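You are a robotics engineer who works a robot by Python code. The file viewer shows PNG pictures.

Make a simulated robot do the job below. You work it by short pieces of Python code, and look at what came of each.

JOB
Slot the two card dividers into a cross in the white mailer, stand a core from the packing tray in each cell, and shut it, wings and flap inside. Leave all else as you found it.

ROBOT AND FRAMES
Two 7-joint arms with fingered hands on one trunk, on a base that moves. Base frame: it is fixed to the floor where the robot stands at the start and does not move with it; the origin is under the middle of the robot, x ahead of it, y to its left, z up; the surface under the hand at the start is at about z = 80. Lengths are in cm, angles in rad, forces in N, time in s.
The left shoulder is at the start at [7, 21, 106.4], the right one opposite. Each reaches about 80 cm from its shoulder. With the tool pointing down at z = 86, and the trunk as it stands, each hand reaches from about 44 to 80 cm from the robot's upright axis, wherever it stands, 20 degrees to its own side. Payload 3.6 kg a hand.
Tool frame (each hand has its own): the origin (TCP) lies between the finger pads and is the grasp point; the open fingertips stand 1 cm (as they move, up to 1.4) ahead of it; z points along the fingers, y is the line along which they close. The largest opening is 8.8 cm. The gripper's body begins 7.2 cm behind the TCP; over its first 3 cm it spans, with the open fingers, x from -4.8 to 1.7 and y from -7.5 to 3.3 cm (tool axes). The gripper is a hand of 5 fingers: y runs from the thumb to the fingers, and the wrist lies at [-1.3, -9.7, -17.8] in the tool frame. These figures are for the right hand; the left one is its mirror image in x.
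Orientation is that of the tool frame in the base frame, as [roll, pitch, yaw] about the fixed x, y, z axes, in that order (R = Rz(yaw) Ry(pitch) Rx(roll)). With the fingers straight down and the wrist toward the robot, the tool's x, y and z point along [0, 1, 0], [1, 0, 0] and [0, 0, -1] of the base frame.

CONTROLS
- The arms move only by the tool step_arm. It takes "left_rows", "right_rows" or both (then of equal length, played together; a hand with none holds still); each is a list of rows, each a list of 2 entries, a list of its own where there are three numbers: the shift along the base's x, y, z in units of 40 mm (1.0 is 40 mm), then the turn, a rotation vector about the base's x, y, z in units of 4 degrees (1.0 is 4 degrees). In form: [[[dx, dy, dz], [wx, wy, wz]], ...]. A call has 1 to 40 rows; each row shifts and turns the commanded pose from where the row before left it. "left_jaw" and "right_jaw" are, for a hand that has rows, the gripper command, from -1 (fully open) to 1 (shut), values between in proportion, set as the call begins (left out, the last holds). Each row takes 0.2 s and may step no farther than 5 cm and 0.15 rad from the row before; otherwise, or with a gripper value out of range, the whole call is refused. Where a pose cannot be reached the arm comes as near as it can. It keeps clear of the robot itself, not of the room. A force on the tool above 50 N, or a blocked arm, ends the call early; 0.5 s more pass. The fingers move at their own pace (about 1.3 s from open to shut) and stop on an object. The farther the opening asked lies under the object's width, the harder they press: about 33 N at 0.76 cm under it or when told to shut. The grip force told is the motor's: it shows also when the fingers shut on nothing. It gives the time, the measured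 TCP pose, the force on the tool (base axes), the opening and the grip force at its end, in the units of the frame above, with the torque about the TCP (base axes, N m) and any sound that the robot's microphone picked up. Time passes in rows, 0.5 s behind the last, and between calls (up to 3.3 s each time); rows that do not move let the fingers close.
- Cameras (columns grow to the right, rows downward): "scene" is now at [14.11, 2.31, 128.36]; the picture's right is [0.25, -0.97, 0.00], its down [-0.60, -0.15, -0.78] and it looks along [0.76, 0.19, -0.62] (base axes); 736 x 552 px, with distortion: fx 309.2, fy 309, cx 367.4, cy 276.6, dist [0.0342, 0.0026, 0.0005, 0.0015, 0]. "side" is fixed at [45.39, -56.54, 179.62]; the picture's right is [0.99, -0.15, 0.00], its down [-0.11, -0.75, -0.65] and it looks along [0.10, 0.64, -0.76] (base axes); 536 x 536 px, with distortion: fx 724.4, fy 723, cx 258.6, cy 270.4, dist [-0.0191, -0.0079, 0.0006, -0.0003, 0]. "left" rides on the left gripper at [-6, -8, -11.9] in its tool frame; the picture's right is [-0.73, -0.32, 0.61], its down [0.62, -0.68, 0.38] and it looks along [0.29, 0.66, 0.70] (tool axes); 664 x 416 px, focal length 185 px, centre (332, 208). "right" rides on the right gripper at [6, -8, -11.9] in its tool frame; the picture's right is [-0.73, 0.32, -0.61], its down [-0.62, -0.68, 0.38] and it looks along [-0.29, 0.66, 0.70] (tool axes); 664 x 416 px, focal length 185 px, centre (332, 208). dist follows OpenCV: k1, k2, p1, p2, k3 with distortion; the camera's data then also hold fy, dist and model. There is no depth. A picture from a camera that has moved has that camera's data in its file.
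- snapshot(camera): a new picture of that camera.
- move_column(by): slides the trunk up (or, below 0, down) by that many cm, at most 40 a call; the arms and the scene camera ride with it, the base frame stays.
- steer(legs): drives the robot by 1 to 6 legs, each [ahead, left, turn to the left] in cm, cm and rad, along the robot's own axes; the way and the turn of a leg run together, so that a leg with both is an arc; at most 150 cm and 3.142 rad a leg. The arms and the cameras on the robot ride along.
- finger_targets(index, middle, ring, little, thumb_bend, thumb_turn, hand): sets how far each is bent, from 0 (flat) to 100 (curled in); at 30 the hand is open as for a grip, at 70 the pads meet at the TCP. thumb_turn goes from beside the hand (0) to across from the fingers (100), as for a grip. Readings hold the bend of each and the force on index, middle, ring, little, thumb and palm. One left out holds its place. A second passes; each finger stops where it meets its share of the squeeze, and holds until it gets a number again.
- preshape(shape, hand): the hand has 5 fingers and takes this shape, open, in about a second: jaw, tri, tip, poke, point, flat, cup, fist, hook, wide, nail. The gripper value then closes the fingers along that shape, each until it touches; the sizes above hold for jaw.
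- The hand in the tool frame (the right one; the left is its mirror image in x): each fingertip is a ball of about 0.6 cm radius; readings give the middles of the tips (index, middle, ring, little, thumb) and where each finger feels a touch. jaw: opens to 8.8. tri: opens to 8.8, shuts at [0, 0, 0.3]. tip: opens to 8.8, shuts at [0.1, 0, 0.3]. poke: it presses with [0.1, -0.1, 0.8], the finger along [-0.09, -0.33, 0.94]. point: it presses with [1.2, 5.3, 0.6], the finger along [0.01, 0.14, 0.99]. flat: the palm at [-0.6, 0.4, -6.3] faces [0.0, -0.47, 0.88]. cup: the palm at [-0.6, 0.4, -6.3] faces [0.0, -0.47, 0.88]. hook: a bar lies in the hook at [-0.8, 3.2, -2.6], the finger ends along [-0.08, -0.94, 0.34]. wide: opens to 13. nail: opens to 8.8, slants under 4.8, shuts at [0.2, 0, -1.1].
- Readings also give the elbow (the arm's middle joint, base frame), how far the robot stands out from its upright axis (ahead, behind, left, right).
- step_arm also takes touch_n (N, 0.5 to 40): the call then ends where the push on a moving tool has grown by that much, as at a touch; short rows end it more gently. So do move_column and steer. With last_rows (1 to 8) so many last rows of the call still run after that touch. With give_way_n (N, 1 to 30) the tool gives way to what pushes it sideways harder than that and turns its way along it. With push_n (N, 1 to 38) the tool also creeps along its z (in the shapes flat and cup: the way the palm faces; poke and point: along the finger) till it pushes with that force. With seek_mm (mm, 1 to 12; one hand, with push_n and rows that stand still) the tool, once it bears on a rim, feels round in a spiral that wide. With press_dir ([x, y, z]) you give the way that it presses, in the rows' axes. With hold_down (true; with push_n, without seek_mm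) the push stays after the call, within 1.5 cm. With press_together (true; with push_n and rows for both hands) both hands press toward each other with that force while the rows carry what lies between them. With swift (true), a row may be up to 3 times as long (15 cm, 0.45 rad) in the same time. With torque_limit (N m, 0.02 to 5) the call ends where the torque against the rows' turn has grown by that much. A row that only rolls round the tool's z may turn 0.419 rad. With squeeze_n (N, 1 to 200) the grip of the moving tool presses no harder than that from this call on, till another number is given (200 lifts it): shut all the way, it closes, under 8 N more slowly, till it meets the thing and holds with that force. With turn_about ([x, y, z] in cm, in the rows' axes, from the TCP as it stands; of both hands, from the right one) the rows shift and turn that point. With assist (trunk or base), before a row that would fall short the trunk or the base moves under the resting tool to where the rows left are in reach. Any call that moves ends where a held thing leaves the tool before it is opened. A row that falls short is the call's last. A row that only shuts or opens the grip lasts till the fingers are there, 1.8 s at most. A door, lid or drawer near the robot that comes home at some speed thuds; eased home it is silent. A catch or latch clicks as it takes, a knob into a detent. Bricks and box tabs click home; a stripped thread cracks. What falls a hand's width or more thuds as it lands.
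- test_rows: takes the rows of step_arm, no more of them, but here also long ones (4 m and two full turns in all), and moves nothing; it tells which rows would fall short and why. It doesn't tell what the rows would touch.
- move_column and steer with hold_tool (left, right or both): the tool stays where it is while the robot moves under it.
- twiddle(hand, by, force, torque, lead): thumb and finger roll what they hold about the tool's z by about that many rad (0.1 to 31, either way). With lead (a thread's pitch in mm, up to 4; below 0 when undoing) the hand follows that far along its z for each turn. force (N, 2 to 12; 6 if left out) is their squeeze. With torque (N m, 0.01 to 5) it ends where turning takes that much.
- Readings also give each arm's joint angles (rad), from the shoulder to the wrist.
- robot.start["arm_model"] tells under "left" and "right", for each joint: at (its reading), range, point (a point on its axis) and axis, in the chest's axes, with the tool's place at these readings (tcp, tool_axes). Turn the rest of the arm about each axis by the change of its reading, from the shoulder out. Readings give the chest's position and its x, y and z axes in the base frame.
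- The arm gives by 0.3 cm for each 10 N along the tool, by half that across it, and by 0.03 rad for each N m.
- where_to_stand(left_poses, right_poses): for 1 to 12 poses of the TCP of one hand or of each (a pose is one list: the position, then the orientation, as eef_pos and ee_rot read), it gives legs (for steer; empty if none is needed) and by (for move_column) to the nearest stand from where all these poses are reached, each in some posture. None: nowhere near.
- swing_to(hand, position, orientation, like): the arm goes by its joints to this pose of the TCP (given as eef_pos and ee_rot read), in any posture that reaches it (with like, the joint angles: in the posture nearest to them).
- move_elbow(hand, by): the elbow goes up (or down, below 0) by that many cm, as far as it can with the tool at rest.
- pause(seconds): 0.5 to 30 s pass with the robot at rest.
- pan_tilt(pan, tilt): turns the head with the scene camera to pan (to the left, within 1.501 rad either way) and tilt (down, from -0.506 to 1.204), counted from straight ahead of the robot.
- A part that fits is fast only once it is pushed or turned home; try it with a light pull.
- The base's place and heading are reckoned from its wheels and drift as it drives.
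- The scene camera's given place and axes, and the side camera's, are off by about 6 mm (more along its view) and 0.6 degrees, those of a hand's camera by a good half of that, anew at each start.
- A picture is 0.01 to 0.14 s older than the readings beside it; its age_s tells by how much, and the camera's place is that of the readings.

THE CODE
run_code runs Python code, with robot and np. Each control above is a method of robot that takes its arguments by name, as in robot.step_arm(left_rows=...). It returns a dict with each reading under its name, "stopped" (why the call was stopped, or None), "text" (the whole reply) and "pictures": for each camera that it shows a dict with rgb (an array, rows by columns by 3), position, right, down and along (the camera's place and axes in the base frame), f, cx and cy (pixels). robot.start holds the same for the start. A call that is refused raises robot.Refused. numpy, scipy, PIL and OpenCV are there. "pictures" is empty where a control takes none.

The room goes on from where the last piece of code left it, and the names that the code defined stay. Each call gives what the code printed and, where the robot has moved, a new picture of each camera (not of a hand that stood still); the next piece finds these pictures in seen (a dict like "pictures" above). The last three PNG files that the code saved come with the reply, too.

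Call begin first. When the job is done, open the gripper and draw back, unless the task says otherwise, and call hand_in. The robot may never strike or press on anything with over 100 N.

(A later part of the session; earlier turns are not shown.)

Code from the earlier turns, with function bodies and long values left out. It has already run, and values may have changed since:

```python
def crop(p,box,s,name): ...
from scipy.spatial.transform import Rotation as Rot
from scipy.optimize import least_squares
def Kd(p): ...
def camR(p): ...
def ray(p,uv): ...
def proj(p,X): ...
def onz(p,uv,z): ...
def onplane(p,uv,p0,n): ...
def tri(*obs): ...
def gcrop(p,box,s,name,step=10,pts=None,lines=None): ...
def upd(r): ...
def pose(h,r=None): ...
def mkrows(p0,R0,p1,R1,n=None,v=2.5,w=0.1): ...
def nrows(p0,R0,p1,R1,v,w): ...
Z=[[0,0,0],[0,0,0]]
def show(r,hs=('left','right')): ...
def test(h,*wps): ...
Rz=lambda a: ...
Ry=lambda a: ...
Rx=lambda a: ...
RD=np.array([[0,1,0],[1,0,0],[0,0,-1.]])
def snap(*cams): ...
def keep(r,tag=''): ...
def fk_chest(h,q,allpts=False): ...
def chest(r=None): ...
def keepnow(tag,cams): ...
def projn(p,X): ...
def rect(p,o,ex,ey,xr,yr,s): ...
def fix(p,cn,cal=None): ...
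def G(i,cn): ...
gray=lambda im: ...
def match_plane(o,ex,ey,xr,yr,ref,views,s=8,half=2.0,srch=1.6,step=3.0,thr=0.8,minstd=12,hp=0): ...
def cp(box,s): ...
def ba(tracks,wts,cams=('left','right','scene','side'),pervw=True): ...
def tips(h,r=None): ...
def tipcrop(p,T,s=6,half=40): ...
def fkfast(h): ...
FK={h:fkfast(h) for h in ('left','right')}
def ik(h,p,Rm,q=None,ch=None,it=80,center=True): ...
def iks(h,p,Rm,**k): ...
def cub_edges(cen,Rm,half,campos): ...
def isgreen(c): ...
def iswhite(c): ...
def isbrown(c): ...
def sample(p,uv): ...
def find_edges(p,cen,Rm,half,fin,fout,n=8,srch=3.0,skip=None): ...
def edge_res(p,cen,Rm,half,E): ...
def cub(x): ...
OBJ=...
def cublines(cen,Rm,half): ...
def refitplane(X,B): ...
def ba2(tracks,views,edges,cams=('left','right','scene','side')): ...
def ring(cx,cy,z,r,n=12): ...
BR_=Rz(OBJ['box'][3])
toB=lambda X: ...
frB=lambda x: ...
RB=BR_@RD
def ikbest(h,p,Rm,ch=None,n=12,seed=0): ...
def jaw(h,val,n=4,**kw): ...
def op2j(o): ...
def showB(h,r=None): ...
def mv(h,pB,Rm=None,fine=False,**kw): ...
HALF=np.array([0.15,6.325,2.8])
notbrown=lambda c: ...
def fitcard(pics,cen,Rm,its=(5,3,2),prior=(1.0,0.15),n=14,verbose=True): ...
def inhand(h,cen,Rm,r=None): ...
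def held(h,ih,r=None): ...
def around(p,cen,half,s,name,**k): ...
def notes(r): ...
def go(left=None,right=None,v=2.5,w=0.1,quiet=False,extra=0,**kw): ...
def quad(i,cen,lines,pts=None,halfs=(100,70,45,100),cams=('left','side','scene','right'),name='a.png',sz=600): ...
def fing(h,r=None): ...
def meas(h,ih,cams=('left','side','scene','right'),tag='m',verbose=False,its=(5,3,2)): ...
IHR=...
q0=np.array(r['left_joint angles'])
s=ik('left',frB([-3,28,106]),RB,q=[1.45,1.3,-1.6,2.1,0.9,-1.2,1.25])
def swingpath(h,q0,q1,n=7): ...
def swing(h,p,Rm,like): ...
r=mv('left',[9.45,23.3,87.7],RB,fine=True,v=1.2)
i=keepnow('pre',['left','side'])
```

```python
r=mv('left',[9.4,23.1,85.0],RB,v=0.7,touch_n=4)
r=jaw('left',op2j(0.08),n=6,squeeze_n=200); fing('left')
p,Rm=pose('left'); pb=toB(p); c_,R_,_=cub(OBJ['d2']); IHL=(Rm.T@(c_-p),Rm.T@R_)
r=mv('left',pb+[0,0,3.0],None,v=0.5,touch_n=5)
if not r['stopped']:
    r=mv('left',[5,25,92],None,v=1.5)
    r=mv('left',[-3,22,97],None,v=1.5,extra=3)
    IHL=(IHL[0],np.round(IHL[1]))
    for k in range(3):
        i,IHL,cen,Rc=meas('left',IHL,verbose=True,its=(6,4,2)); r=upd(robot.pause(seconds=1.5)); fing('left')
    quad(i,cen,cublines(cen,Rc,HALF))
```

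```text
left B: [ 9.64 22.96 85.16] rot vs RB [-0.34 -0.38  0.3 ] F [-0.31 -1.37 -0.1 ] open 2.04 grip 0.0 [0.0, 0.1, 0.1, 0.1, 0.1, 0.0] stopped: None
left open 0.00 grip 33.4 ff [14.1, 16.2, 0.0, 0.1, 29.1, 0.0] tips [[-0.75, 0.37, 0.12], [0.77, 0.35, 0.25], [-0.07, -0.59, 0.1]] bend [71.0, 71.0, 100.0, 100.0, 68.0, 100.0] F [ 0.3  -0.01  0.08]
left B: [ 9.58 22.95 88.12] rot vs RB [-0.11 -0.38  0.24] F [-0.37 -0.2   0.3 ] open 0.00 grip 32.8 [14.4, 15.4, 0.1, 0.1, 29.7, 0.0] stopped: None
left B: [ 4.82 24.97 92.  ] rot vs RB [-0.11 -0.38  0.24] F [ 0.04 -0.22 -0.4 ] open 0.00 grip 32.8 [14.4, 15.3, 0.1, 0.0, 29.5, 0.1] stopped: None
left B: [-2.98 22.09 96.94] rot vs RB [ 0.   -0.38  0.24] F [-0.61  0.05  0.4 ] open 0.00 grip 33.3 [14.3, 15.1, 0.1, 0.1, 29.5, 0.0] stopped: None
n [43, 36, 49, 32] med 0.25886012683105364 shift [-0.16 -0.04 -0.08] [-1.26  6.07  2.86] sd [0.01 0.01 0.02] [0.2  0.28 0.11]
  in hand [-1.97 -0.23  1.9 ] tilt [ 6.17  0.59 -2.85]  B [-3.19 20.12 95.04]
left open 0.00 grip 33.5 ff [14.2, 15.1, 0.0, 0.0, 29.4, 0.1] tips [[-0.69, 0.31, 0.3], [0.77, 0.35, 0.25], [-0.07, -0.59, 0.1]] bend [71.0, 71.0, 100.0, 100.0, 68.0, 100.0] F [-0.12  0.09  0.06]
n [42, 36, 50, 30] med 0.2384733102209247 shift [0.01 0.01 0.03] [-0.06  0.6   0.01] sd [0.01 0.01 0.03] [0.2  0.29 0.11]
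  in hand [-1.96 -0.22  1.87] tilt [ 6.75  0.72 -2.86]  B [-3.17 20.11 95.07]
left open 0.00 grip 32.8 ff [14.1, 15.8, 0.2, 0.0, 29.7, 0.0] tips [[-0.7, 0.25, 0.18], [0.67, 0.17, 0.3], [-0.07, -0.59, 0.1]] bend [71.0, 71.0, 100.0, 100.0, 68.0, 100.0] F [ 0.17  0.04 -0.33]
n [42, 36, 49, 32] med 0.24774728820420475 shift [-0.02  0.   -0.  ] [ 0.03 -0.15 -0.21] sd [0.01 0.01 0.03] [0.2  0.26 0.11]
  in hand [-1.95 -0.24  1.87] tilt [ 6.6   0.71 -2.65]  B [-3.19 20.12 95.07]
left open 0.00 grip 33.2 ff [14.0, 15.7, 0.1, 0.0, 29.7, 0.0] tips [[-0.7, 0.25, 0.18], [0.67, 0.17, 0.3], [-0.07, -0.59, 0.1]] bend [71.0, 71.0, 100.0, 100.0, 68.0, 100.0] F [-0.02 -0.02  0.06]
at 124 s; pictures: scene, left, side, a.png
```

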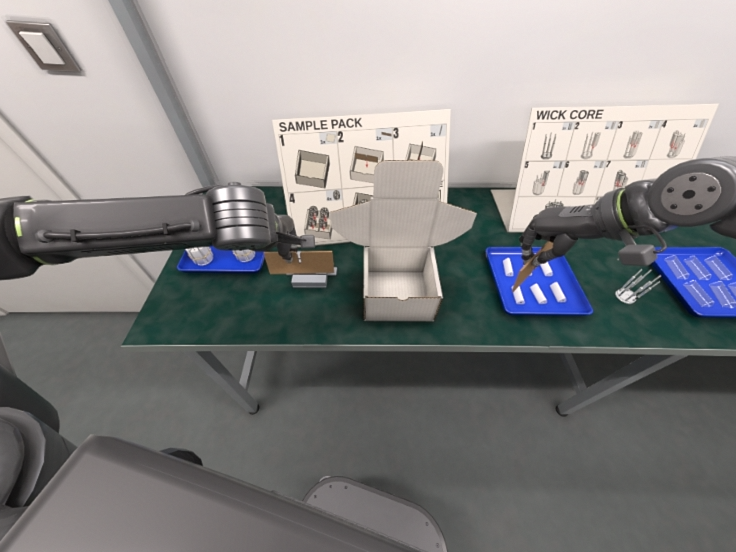

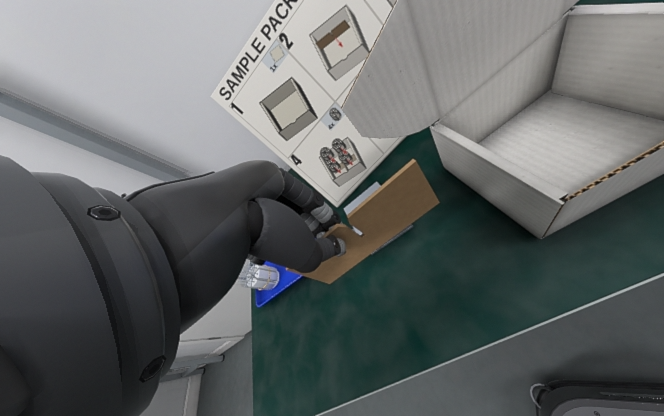

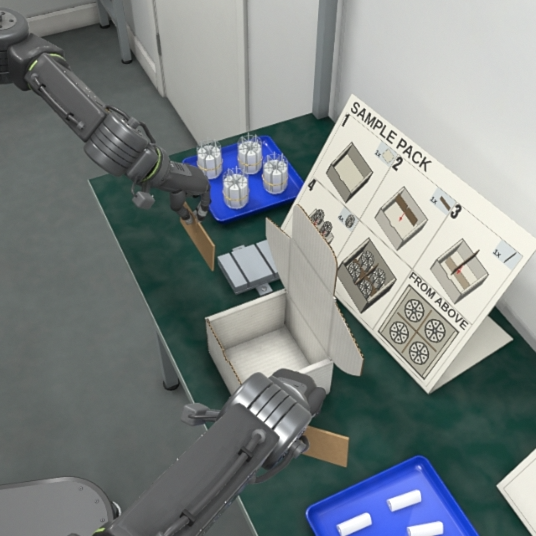

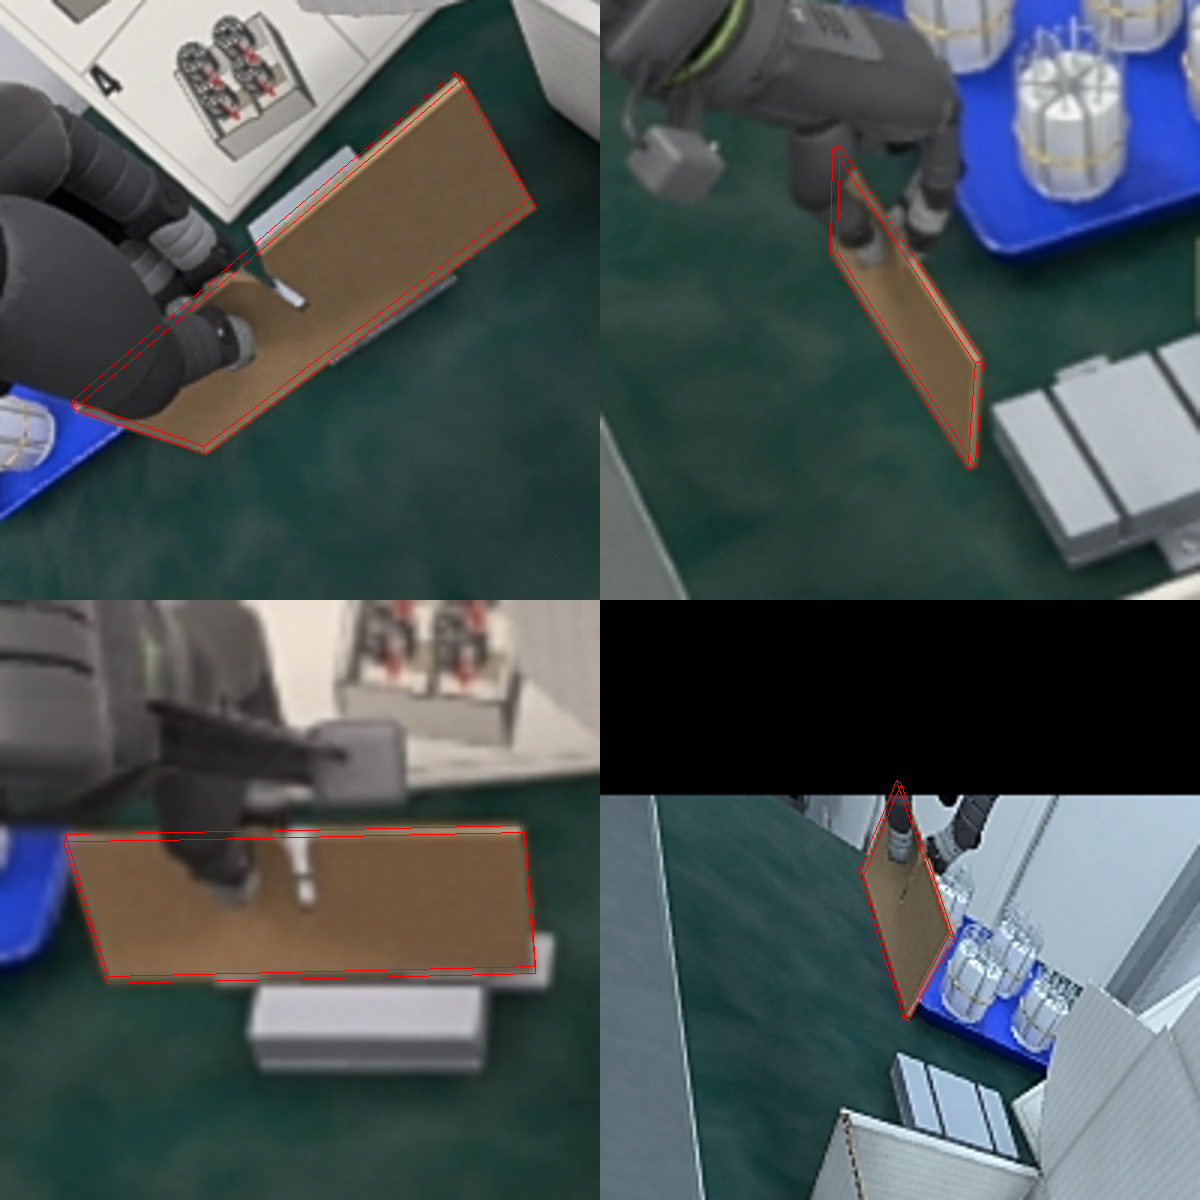

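```python
def handfor(ih,cenB,RcB):
    Rt=BR_@RcB@ih[1].T; return frB(cenB)-Rt@ih[0],Rt
SIG={'left':(0.2,0.005),'right':(0.2,0.005),'scene':(0.08,0.002),'side':(0.04,0.0006)}
def localize(p,cn,verbose=False,its=(5,2.5)):
    x=np.zeros(6); sg=np.repeat(SIG[cn],3); bx=cub(OBJ['box'])
    for sr in its:
        q=fix(p,cn,x)
        E=find_edges(q,*bx,iswhite,lambda c:isgreen(c) or (c[2]>c[0]*2 and c[2]>c[1]*1.6),n=14,skip=lambda l:l[0]>0.99 and l[2]>0.99,srch=sr)
        if len(E)<4: return p
        s=least_squares(lambda x:np.concatenate([edge_res(fix(p,cn,x),*bx,E)*1.2,x/sg]),x,loss='soft_l1'); x=s.x
    if verbose: print('   loc',cn,len(E),x[:3],np.degrees(x[3:]),'med',np.median(np.abs(s.fun[:-6]))/1.2)
    return fix(p,cn,x)
_G0=G; LOC={}
def G(i,cn): return LOC.get((i,cn)) or _G0(i,cn)
def look(cams=('left','side','scene','right'),loc=True,verbose=False):
    i=keepnow('l',cams)
    if loc:
        for cn in cams: LOC[(i,cn)]=localize(_G0(i,cn),cn,verbose)
    return i
def cardB(cen,Rc,R0=np.eye(3)): print('  card B',toB(cen),'rot',np.degrees(Rot.from_matrix(BR_.T@Rc@R0.T).as_rotvec()))
r=go(left=handfor(IHL,[-1,10,96],np.eye(3)),right=(frB([-4,-22,99]),BR_@Rz(75)@RD))
r=go(left=handfor(IHL,[0.2,0,93],np.eye(3)),v=1.5,extra=3)
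i=look(verbose=True); CAMS=('left','side','scene','right')
cen,Rc=fitcard([G(i,c_) for c_ in CAMS],*held('left',IHL)); cardB(cen,Rc); print(r['left_joint angles'])
quad(i,cen,cublines(cen,Rc,HALF)+cublines(*cub(OBJ['box'])),halfs=(130,90,60,90))
```

```text
left B: [-0.93 11.96 97.91] rot vs RB [-0.67 -6.44 -2.65] F [ 0.13 -0.25  1.3 ] open 0.00 grip 33.3 [14.1, 15.5, 0.1, 0.0, 29.7, 0.0] stopped: None
right B: [ -4.17 -21.96  99.05] rot vs RB [ 0.   -0.2  75.31] F [-0.33  0.62  0.6 ] open 0.01 grip 32.6 [15.5, 16.0, 0.1, 0.0, 31.6, 0.1] stopped: None
left B: [ 0.5   1.95 94.63] rot vs RB [-0.67 -6.44 -2.65] F [-0.05 -0.2   0.07] open 0.00 grip 32.9 [14.1, 15.6, 0.0, 0.0, 29.8, 0.1] stopped: None
   loc left 49 [-0.01 -0.07 -0.05] [-0.02  0.14  0.07] med 0.0599942291761318
   loc side 49 [-0.01 -0.01 -0.  ] [ 0.01 -0.01  0.  ] med 0.0733874691780292
   loc scene 42 [0.01 0.01 0.03] [-0.02  0.02  0.03] med 0.25209197905900615
   loc right 42 [-0.    0.03 -0.05] [-0.02 -0.08  0.19] med 0.11358541781535249
n [43, 34, 36, 30] med 0.22002558398566785 shift [-0.04 -0.03  0.05] [-0.68 -0.28 -0.92] sd [0.01 0.01 0.02] [0.22 0.21 0.1 ]
  card B [ 0.33 -0.03 92.81] rot [-0.68  0.09 -0.92]
[1.709, 0.489, -2.044, 1.881, 0.763, -1.286, 1.906]
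at 128 s; pictures: scene, right, left, side, a.png
```

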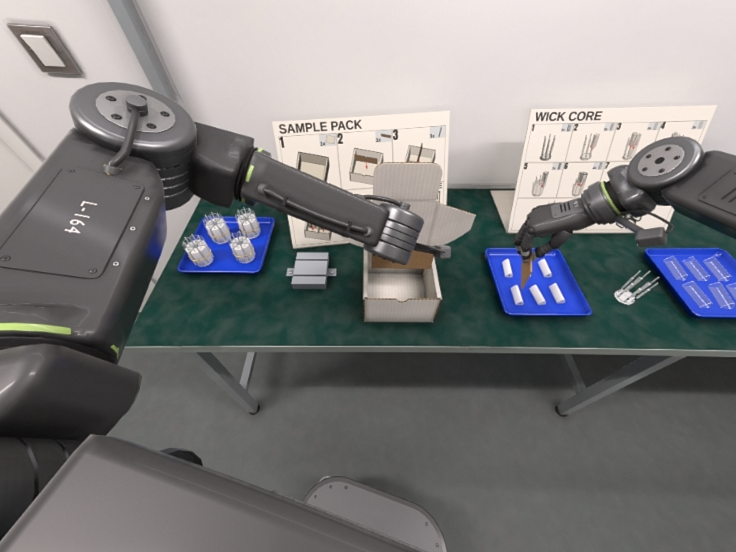

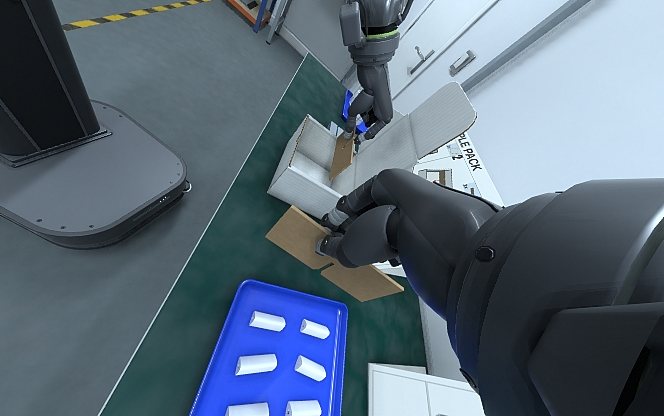

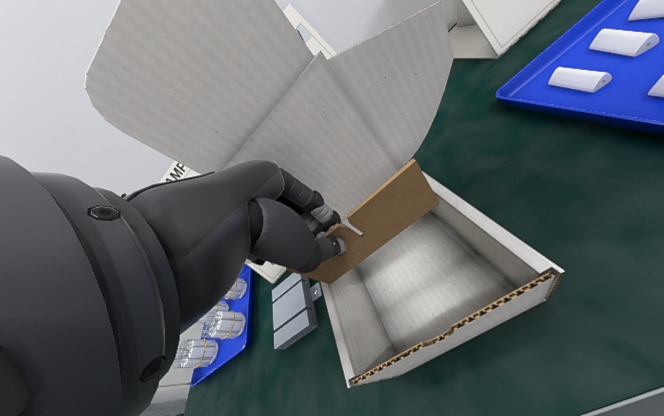

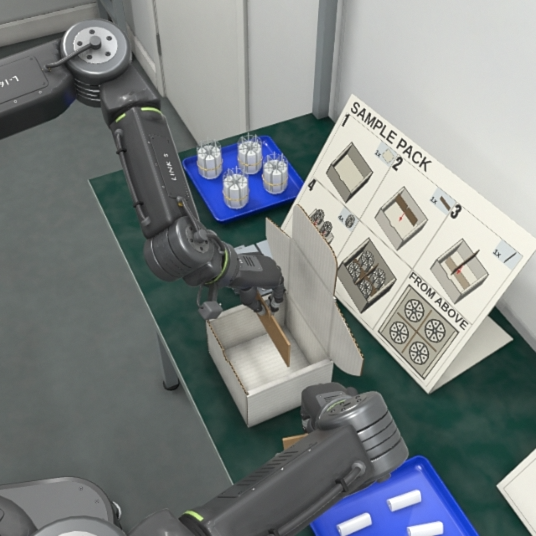

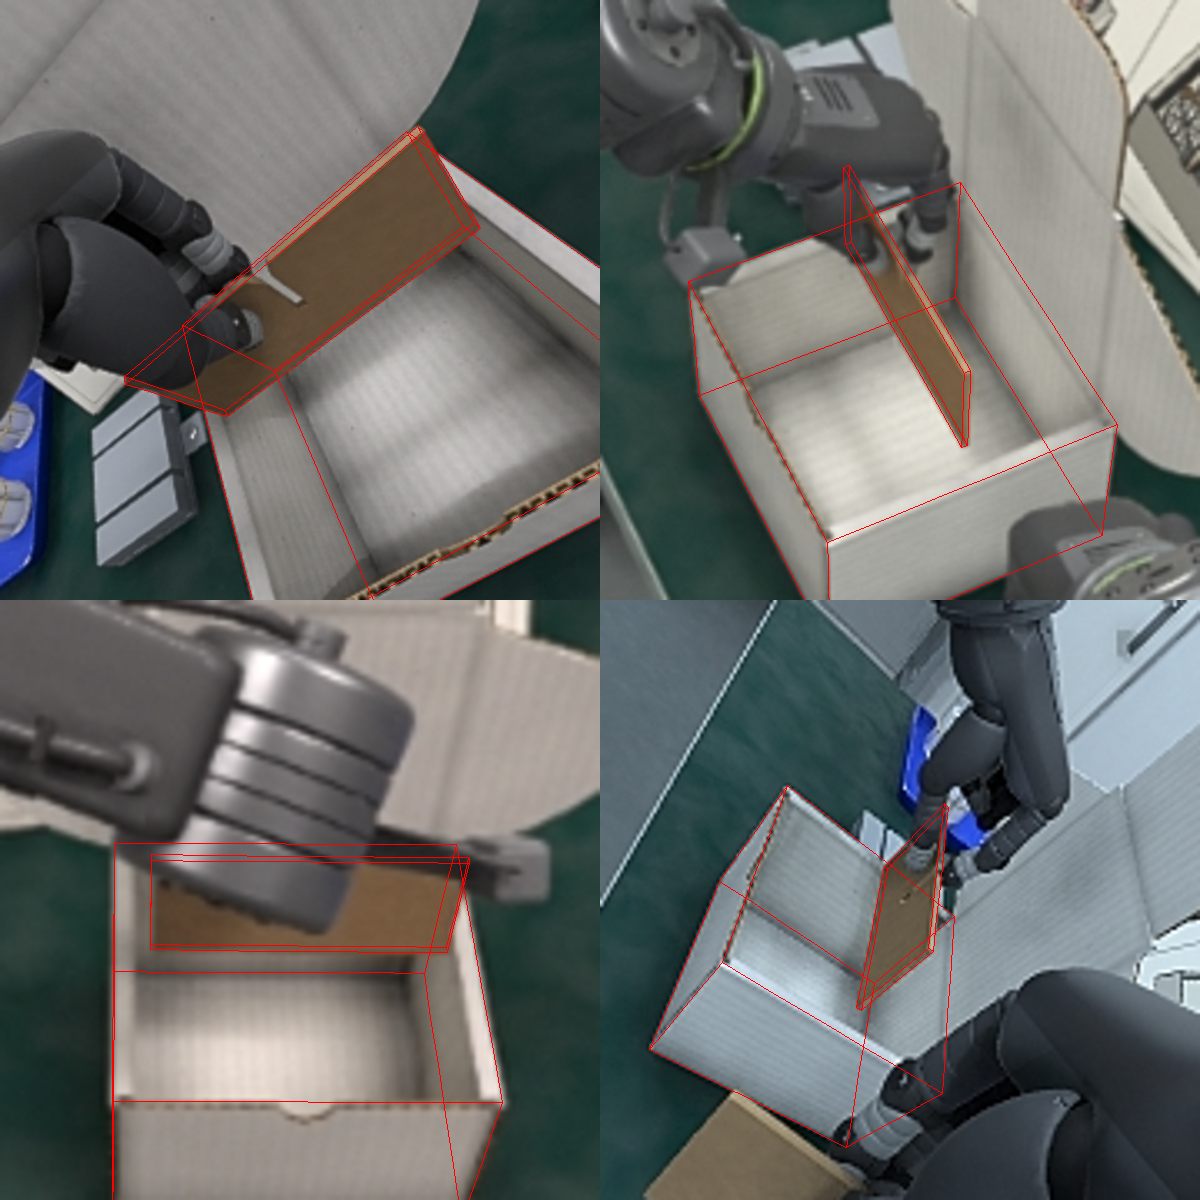

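```python
IHL=inhand('left',cen,Rc)
r=go(left=handfor(IHL,[0.2,0,87],np.eye(3)),v=0.8,touch_n=3)
r=go(left=handfor(IHL,[0.2,0,83.9],np.eye(3)),v=0.6,touch_n=3,extra=2)
i=look(verbose=True)
cen,Rc=fitcard([G(i,c_) for c_ in CAMS],*held('left',IHL),its=(3,2)); cardB(cen,Rc); print(r['left_joint angles']); fing('left')
quad(i,cen,cublines(cen,Rc,HALF),halfs=(130,90,60,90))
```

```text
left B: [ 0.34  1.9  89.05] rot vs RB [ 0.02 -6.57 -1.72] F [-0.33  0.62  1.2 ] open 0.00 grip 32.9 [14.2, 15.3, 0.0, 0.1, 29.4, 0.0] stopped: None
left B: [ 0.16  2.17 85.63] rot vs RB [ 0.01 -6.74 -1.77] F [ 0.16  0.34 -0.29] open 0.00 grip 32.7 [14.2, 15.2, 0.0, 0.0, 29.4, 0.1] stopped: None
   loc left 34 [-0.03 -0.05 -0.12] [-0.2   0.14  0.1 ] med 0.07429688152815649
   loc side 38 [-0.01 -0.    0.  ] [ 0.01 -0.01  0.  ] med 0.06878955510105254
   loc scene 33 [-0.01  0.01  0.01] [-0.01 -0.02  0.01] med 0.05045759285177403
   loc right 41 [-0.01  0.02 -0.06] [-0.   -0.05  0.09] med 0.07852189297818243
n [23, 15, 13, 8] med 0.11123852890857988 shift [ 0.01 -0.    0.36] [ 1.06 -0.04  0.45] sd [0.03 0.01 0.04] [0.53 0.28 0.36]
  card B [ 0.04  0.21 84.15] rot [ 0.94 -0.57  0.44]
[1.55, 0.422, -2.119, 1.765, 0.611, -1.239, 2.012]
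left open 0.00 grip 32.7 ff [14.2, 15.2, 0.0, 0.0, 29.4, 0.1] tips [[-0.7, 0.25, 0.18], [0.67, 0.17, 0.3], [-0.07, -0.59, 0.1]] bend [71.0, 71.0, 100.0, 100.0, 68.0, 100.0] F [ 0.16  0.34 -0.29]
at 133 s; pictures: scene, left, side, a.png
```

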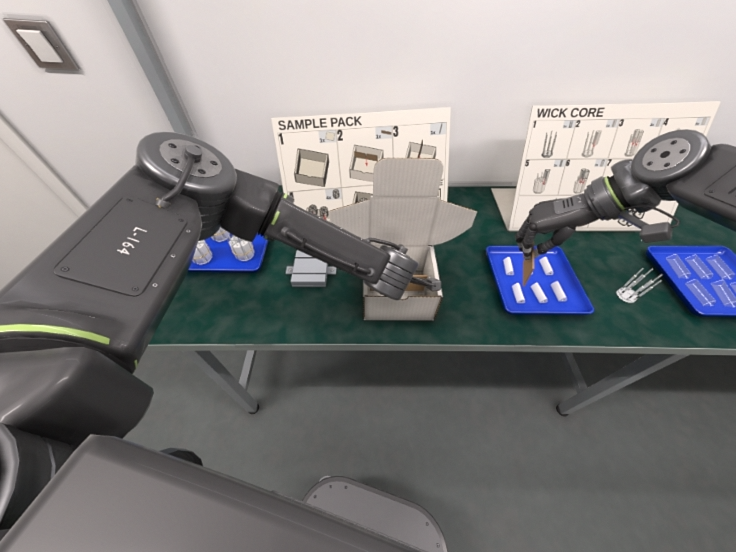

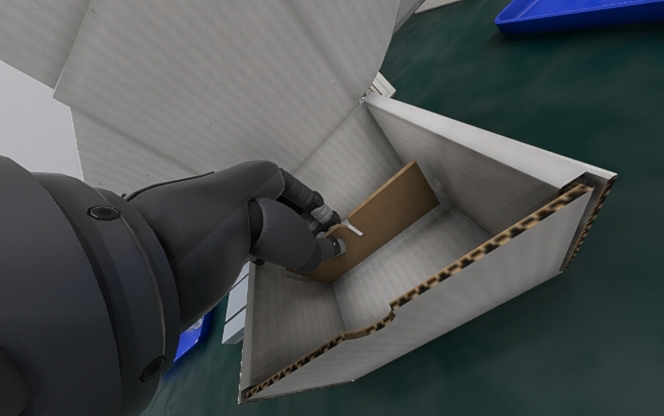

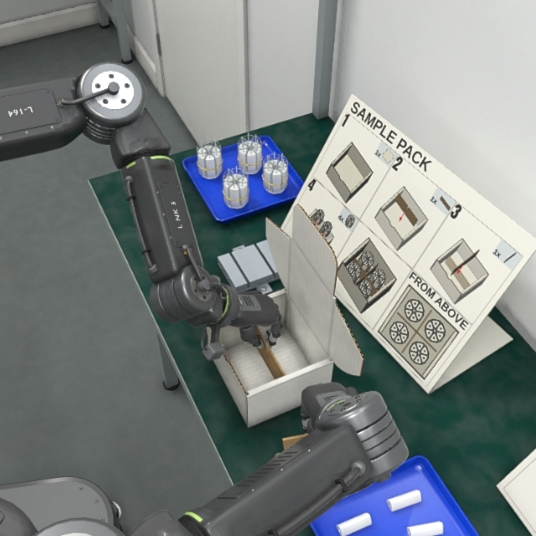

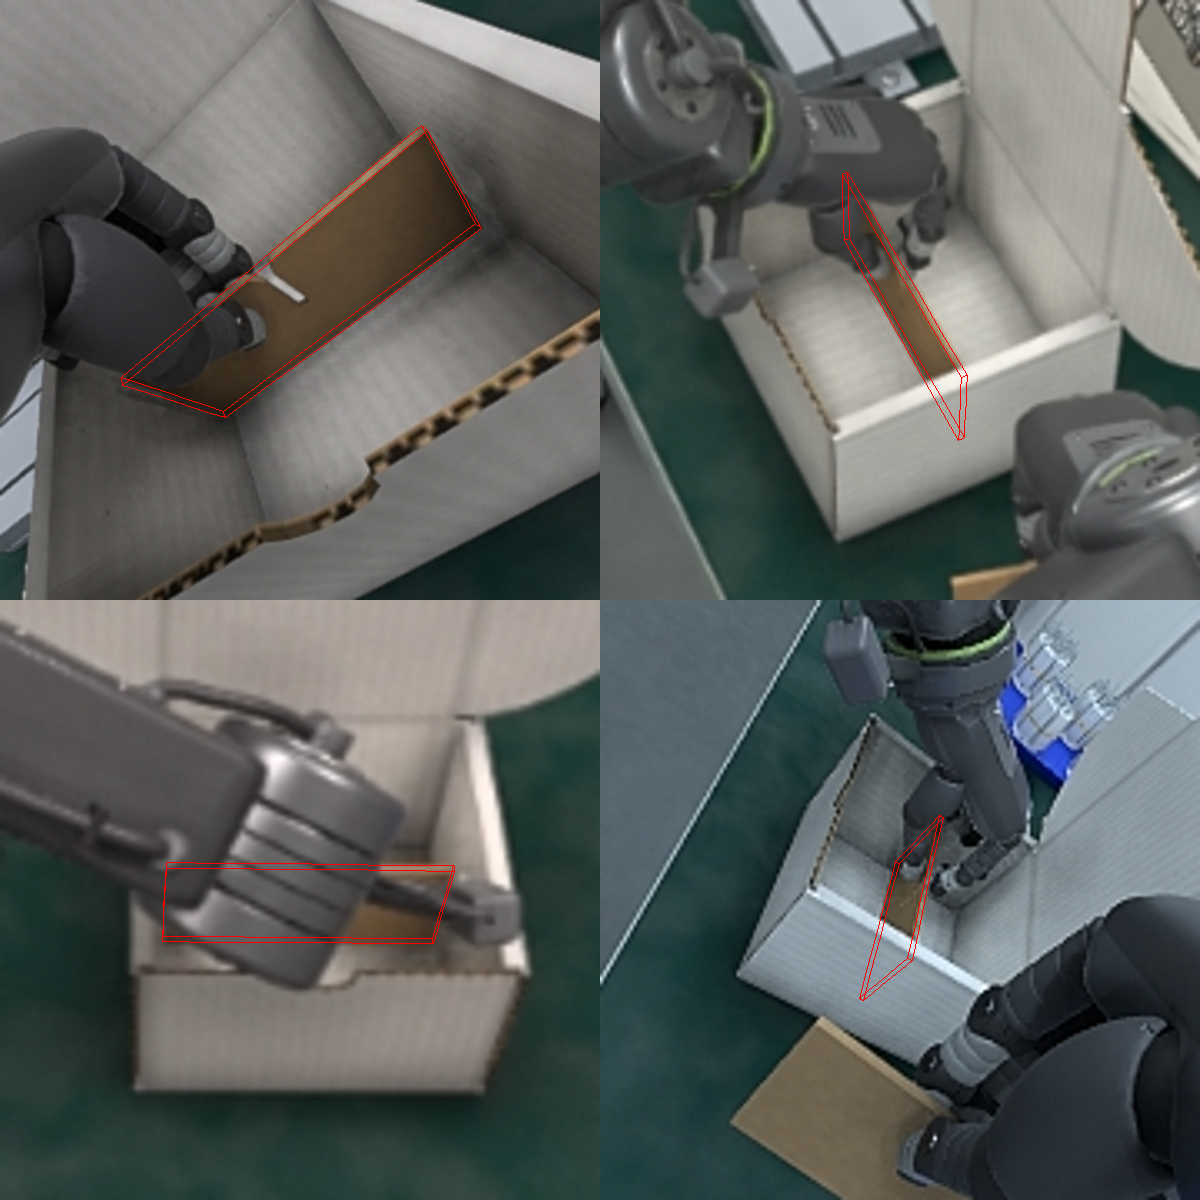

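```python
def rel(h,dB,n=None,rv=(0,0,0),extra=0,show_=True,**kw):
    d=BR_@np.array(dB,float); rv=BR_@np.array(rv,float)
    n=n or max(1,int(np.ceil(max(np.linalg.norm(d)/1.0,np.linalg.norm(rv)/4))))
    r=upd(robot.step_arm(**{h+'_rows':[[(d/n/4).tolist(),(rv/n/4).tolist()]]*n+[Z]*extra},**kw))
    if show_: showB(h)
    return r
r=rel('left',[0.15,-0.2,-0.5],n=2,extra=1,rv=(-0.3,0.2,0))
r=rel('left',[0,0,-1.0],n=14,touch_n=2)
r=upd(robot.pause(seconds=1)); fing('left'); print(r['left_force'],r['left_wrist_torque'])
i=look()
cen,Rc=fitcard([G(i,c_) for c_ in CAMS],*held('left',IHL),its=(3,2)); cardB(cen,Rc)
quad(i,cen,cublines(cen,Rc,HALF),halfs=(130,90,60,90))
```

```text
left B: [ 0.61  1.83 85.14] rot vs RB [ 0.01 -6.74 -1.77] F [-0.16  0.15  0.7 ] open 0.00 grip 33.4 [14.2, 15.2, 0.0, 0.0, 29.4, 0.1] stopped: None
left B: [ 0.34  1.84 84.76] rot vs RB [ 0.01 -6.57 -1.83] F [-0.43  0.65  0.2 ] open 0.00 grip 33.4 [14.2, 15.2, 0.0, 0.0, 29.5, 0.1] stopped: stopped in row 10 (left hand): the force on the tool changed by as much as was asked; the commanded pose now lies on the row's line, as far along as the tool got
    ["stopped in row 10 (left hand): the force on the tool changed by as much as was asked; the commanded pose now lies on the row's line, as far along as the tool got"]
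left open 0.00 grip 33.3 ff [14.1, 15.2, 0.0, 0.1, 29.6, 0.0] tips [[-0.7, 0.25, 0.18], [0.67, 0.17, 0.3], [0.01, -0.68, 0.01]] bend [71.0, 71.0, 100.0, 100.0, 68.0, 100.0] F [-0.12  0.02  0.24]
[0.4, -0.7, -0.3] [-0.03, 0.03, -0.01]
n [14, 13, 13, 5] med 0.16714013174736989 shift [-0.02  0.05  0.23] [ 0.37 -0.17  0.21] sd [0.03 0.02 0.05] [0.81 0.4  0.59]
  card B [ 0.19 -0.06 83.16] rot [ 0.2  -0.38  0.09]
at 137 s; pictures: scene, left, side, a.png
```

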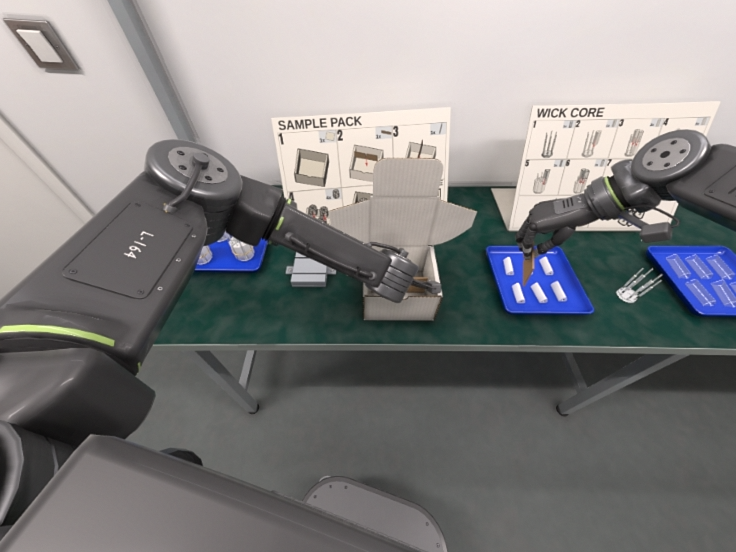

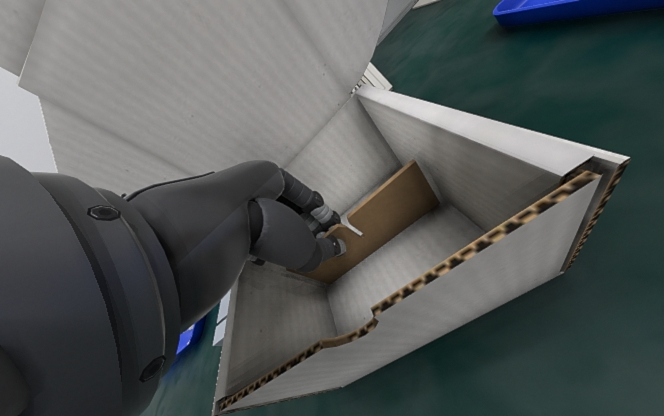

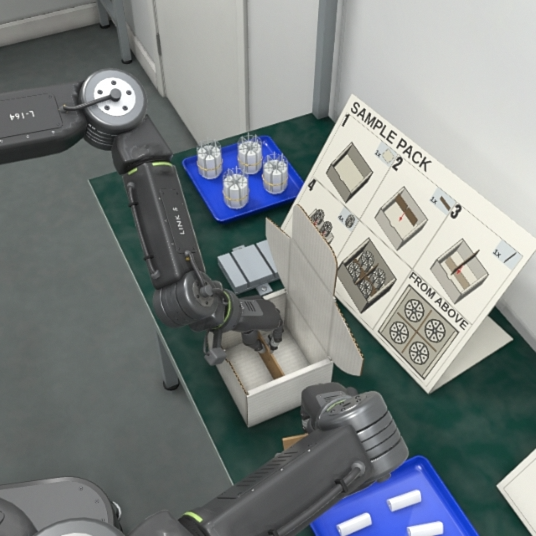

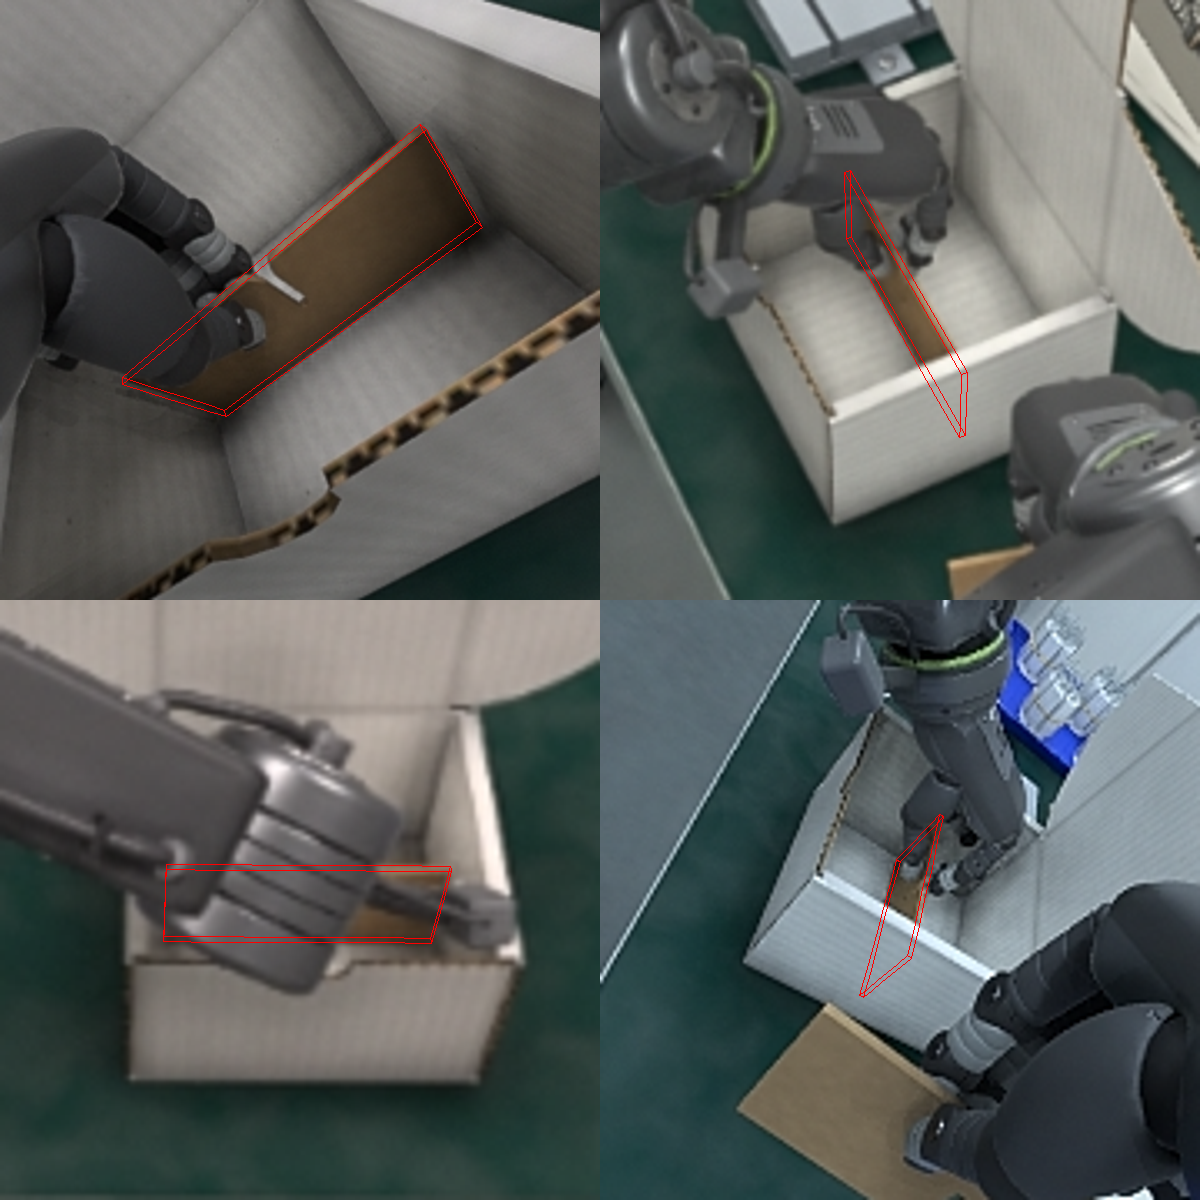

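```python
r=rel('left',[0,0,-0.04],n=1,extra=4); 
r=jaw('left',op2j(0.8),n=6); fing('left'); notes(r)
r=upd(robot.pause(seconds=1.5)); fing('left')
i=look()
cA,RA=fitcard([G(i,c_) for c_ in CAMS],cen,Rc,its=(4,2)); cardB(cA,RA)
quad(i,cA,cublines(cA,RA,HALF),halfs=(90,50,60,50))
```

```text
left B: [ 0.32  1.86 84.75] rot vs RB [-0.05 -6.62 -1.88] F [ 0.07 -0.12  0.8 ] open 0.00 grip 32.9 [14.4, 15.3, 0.1, 0.1, 29.7, 0.0] stopped: None
left open 0.89 grip 0.0 ff [0.0, 0.0, 0.0, 0.1, 0.1, 0.0] tips [[-0.71, 1.01, 0.27], [0.65, 0.95, 0.3], [0.12, -1.11, 0.16]] bend [67.0, 67.0, 95.0, 96.0, 66.0, 100.0] F [-0.07 -0.16  0.49]
left open 0.89 grip 0.0 ff [0.0, 0.0, 0.0, 0.0, 0.0, 0.1] tips [[-0.71, 1.01, 0.27], [0.65, 0.95, 0.3], [0.12, -1.11, 0.16]] bend [67.0, 67.0, 95.0, 96.0, 66.0, 100.0] F [0.19 0.03 0.04]
n [12, 11, 13, 7] med 0.13389836207978578 shift [-0.    0.04  0.  ] [ 0.07 -0.    0.29] sd [0.03 0.05 0.04] [0.63 0.3  0.54]
  card B [ 0.2  -0.02 83.17] rot [ 0.26 -0.4   0.37]
at 142 s; pictures: scene, left, side, a.png
```

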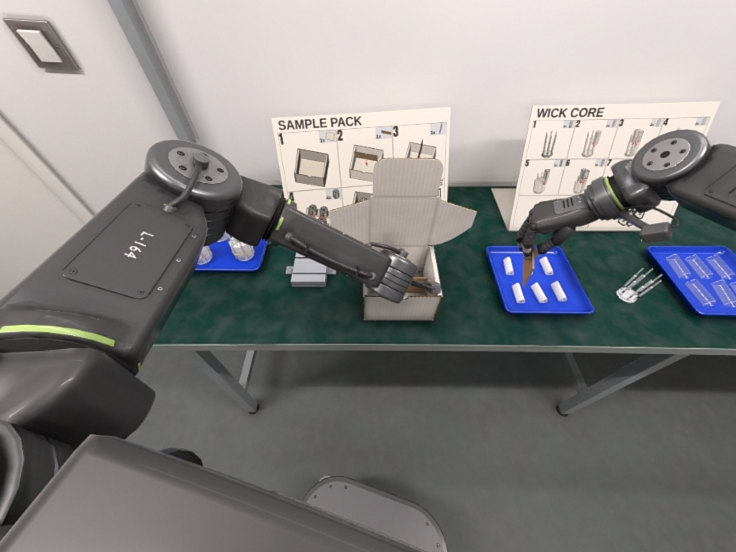

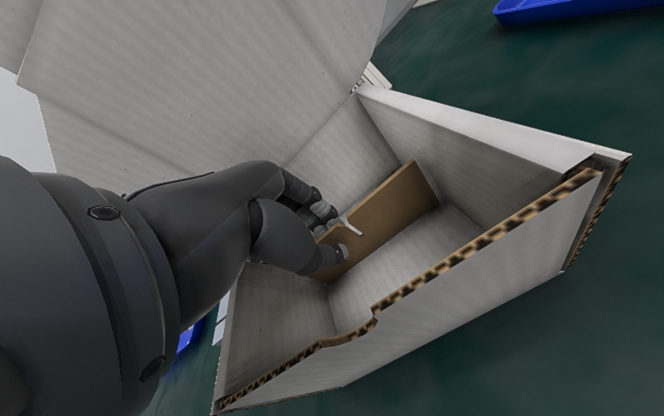

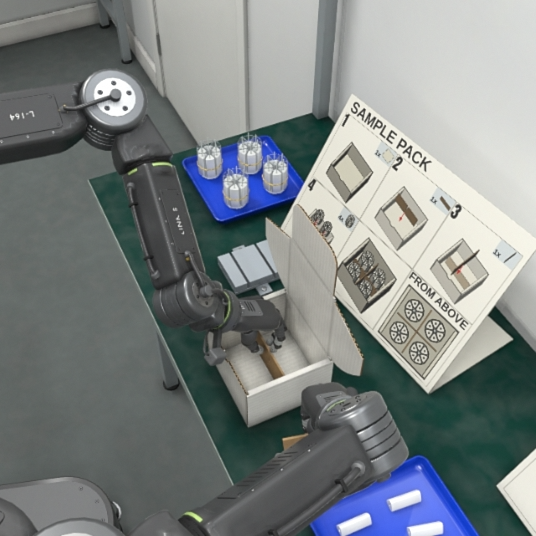

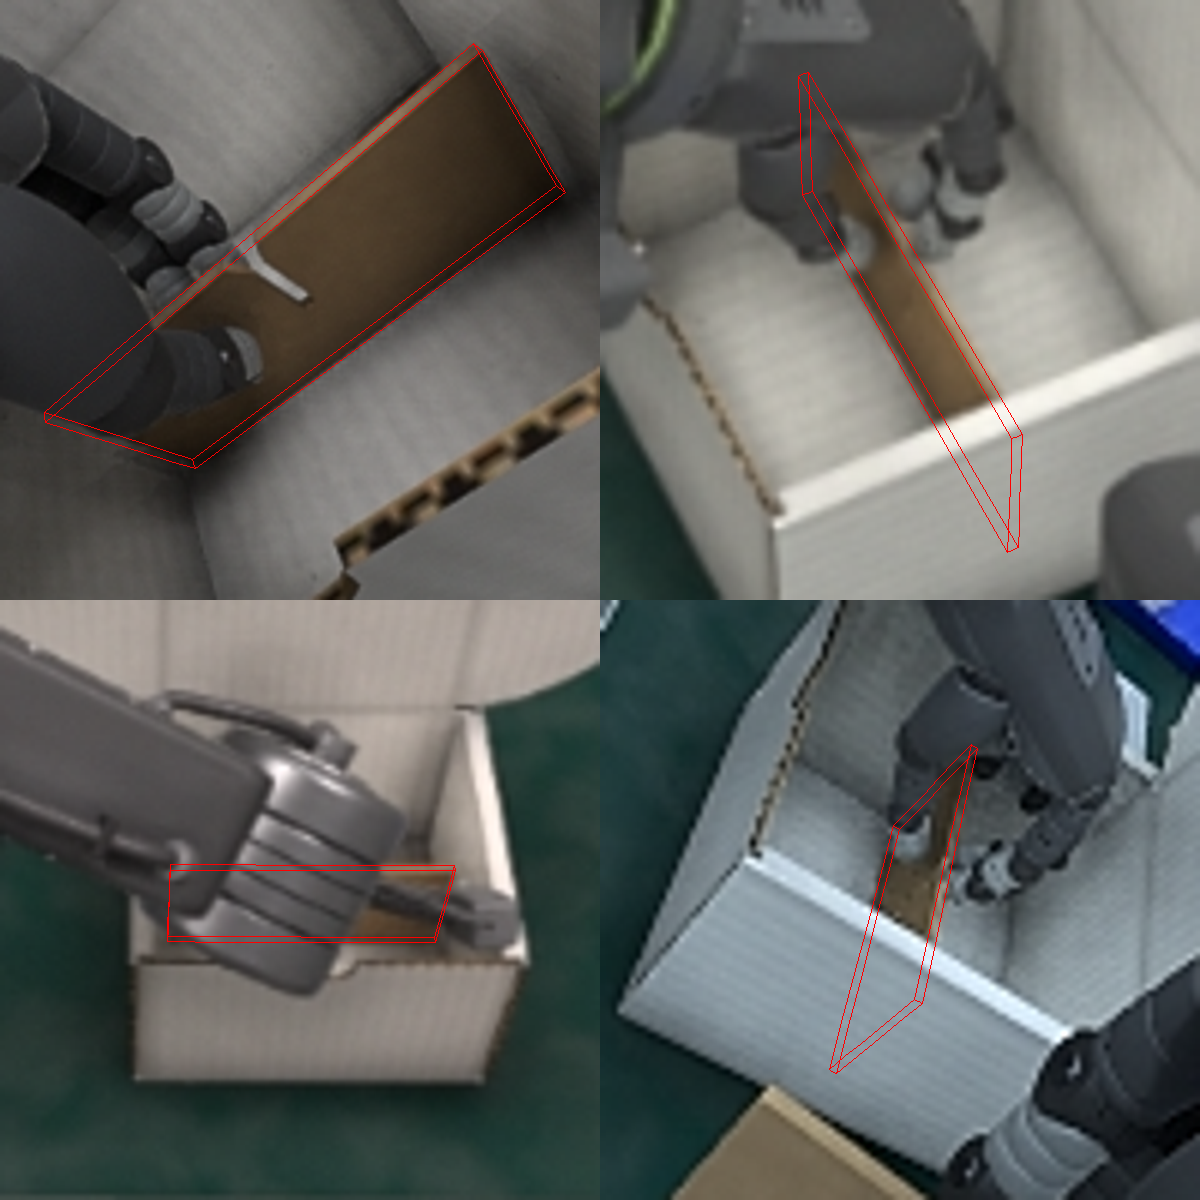

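```python
r=jaw('left',op2j(2.4),n=4)
r=rel('left',[0,0,3],n=6); r=rel('left',[0,0,8],n=6)
r=mv('left',[-2,14,95],BR_@Rz(-30)@RD,extra=3)
i=look(verbose=True)
cA,RA=fitcard([G(i,c_) for c_ in CAMS],cA,RA,its=(3,2)); cardB(cA,RA)
quad(i,cA,cublines(cA,RA,HALF),halfs=(90,50,40,50))
RcB=np.array([[0,-1,0],[1,0,0],[0,0,1.]])@np.diag([1,-1,-1.])
print(RcB, BR_.T@Rz(0)@BR_@Rz(90)@RD@np.round(IHR[1]))
i,IHR,cen,Rc=meas('right',IHR,verbose=True)
for z in (96,90,83.2): iks('right',*handfor(IHR,[0.2,0,z],RcB))
test('right',handfor(IHR,[-2,-10,96],RcB),handfor(IHR,[0.2,0,94],RcB),handfor(IHR,[0.2,0,83.2],RcB))
```

```text
left B: [ 0.48  1.69 87.69] rot vs RB [-0.05 -6.62 -1.88] F [ 0.11 -0.66 -0.1 ] open 2.44 grip 0.1 [0.1, 0.1, 0.1, 0.0, 0.0, 0.1] stopped: None
left B: [ 0.46  1.81 95.76] rot vs RB [-0.04 -6.62 -1.77] F [ 0.33  0.74 -0.6 ] open 2.45 grip 0.2 [0.0, 0.0, 0.0, 0.0, 0.0, 0.1] stopped: None
left B: [-1.99 14.06 95.02] rot vs RB [ -0.37  -0.06 -29.78] F [-0.38  0.06 -0.1 ] open 2.45 grip 0.1 [0.0, 0.0, 0.1, 0.0, 0.0, 0.1] stopped: None
   loc left 65 [-0.03 -0.11  0.05] [-0.03  0.14  0.06] med 0.129370493843777
   loc side 57 [-0.   -0.01 -0.  ] [ 0.01 -0.01  0.  ] med 0.07699106570709646
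   loc scene 51 [0.   0.01 0.02] [-0.02 -0.    0.04] med 0.2208985046097368
   loc right 40 [ 0.    0.04 -0.08] [-0.04 -0.07  0.19] med 0.06808164324715105
n [35, 31, 51, 24] med 0.09951626975354327 shift [ 0.12 -0.08 -0.22] [-0.69  0.37 -0.08] sd [0.01 0.02 0.03] [0.39 0.22 0.12]
  card B [ 0.3  -0.13 82.95] rot [-0.3   0.16  0.3 ]
[[ 0.  1.  0.]
 [ 1.  0.  0.]
 [ 0.  0. -1.]] [[ 0.  1.  0.]
 [ 1. -0.  0.]
 [ 0.  0. -1.]]
n [8, 18, 35] med 0.1314655154648392 shift [-0.14 -0.22 -0.09] [ 1.3   0.28 -1.42] sd [0.01 0.01 0.04] [0.36 0.34 0.11]
  in hand [-2.28 -0.18  1.68] tilt [ 6.41 -3.72  0.95]  B [ -1.97 -22.9   97.34]
right [53.75  6.63 97.83] err 0.00 0.000 margin 0.24 q [ 1.5   0.16 -1.66  0.98  2.31 -1.18 -1.23] elbow [ 37.8  -23.01 117.87] wrist [ 59.53  -3.73 114.3 ]
right [53.75  6.63 91.83] err 0.00 0.000 margin 0.27 q [ 1.38  0.12 -1.65  0.89  2.26 -1.15 -1.32] elbow [ 37.36 -21.86 114.3 ] wrist [ 59.53  -3.73 108.3 ]
right [53.75  6.63 85.03] err 0.00 0.000 margin 0.26 q [ 1.24  0.03 -1.62  0.69  2.21 -1.15 -1.47] elbow [ 36.23 -19.09 110.31] wrist [ 59.53  -3.73 101.5 ]
every row is in reach
right fingertips at the last pose, as now bent (base frame): [[52.8, 7.1, 84.9], [54.2, 7.4, 84.8], [56.3, 6.6, 90.3], [57.4, 6.8, 90.7], [53.8, 6.5, 84.8]]
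at 149 s; pictures: scene, left, side, a.png
```

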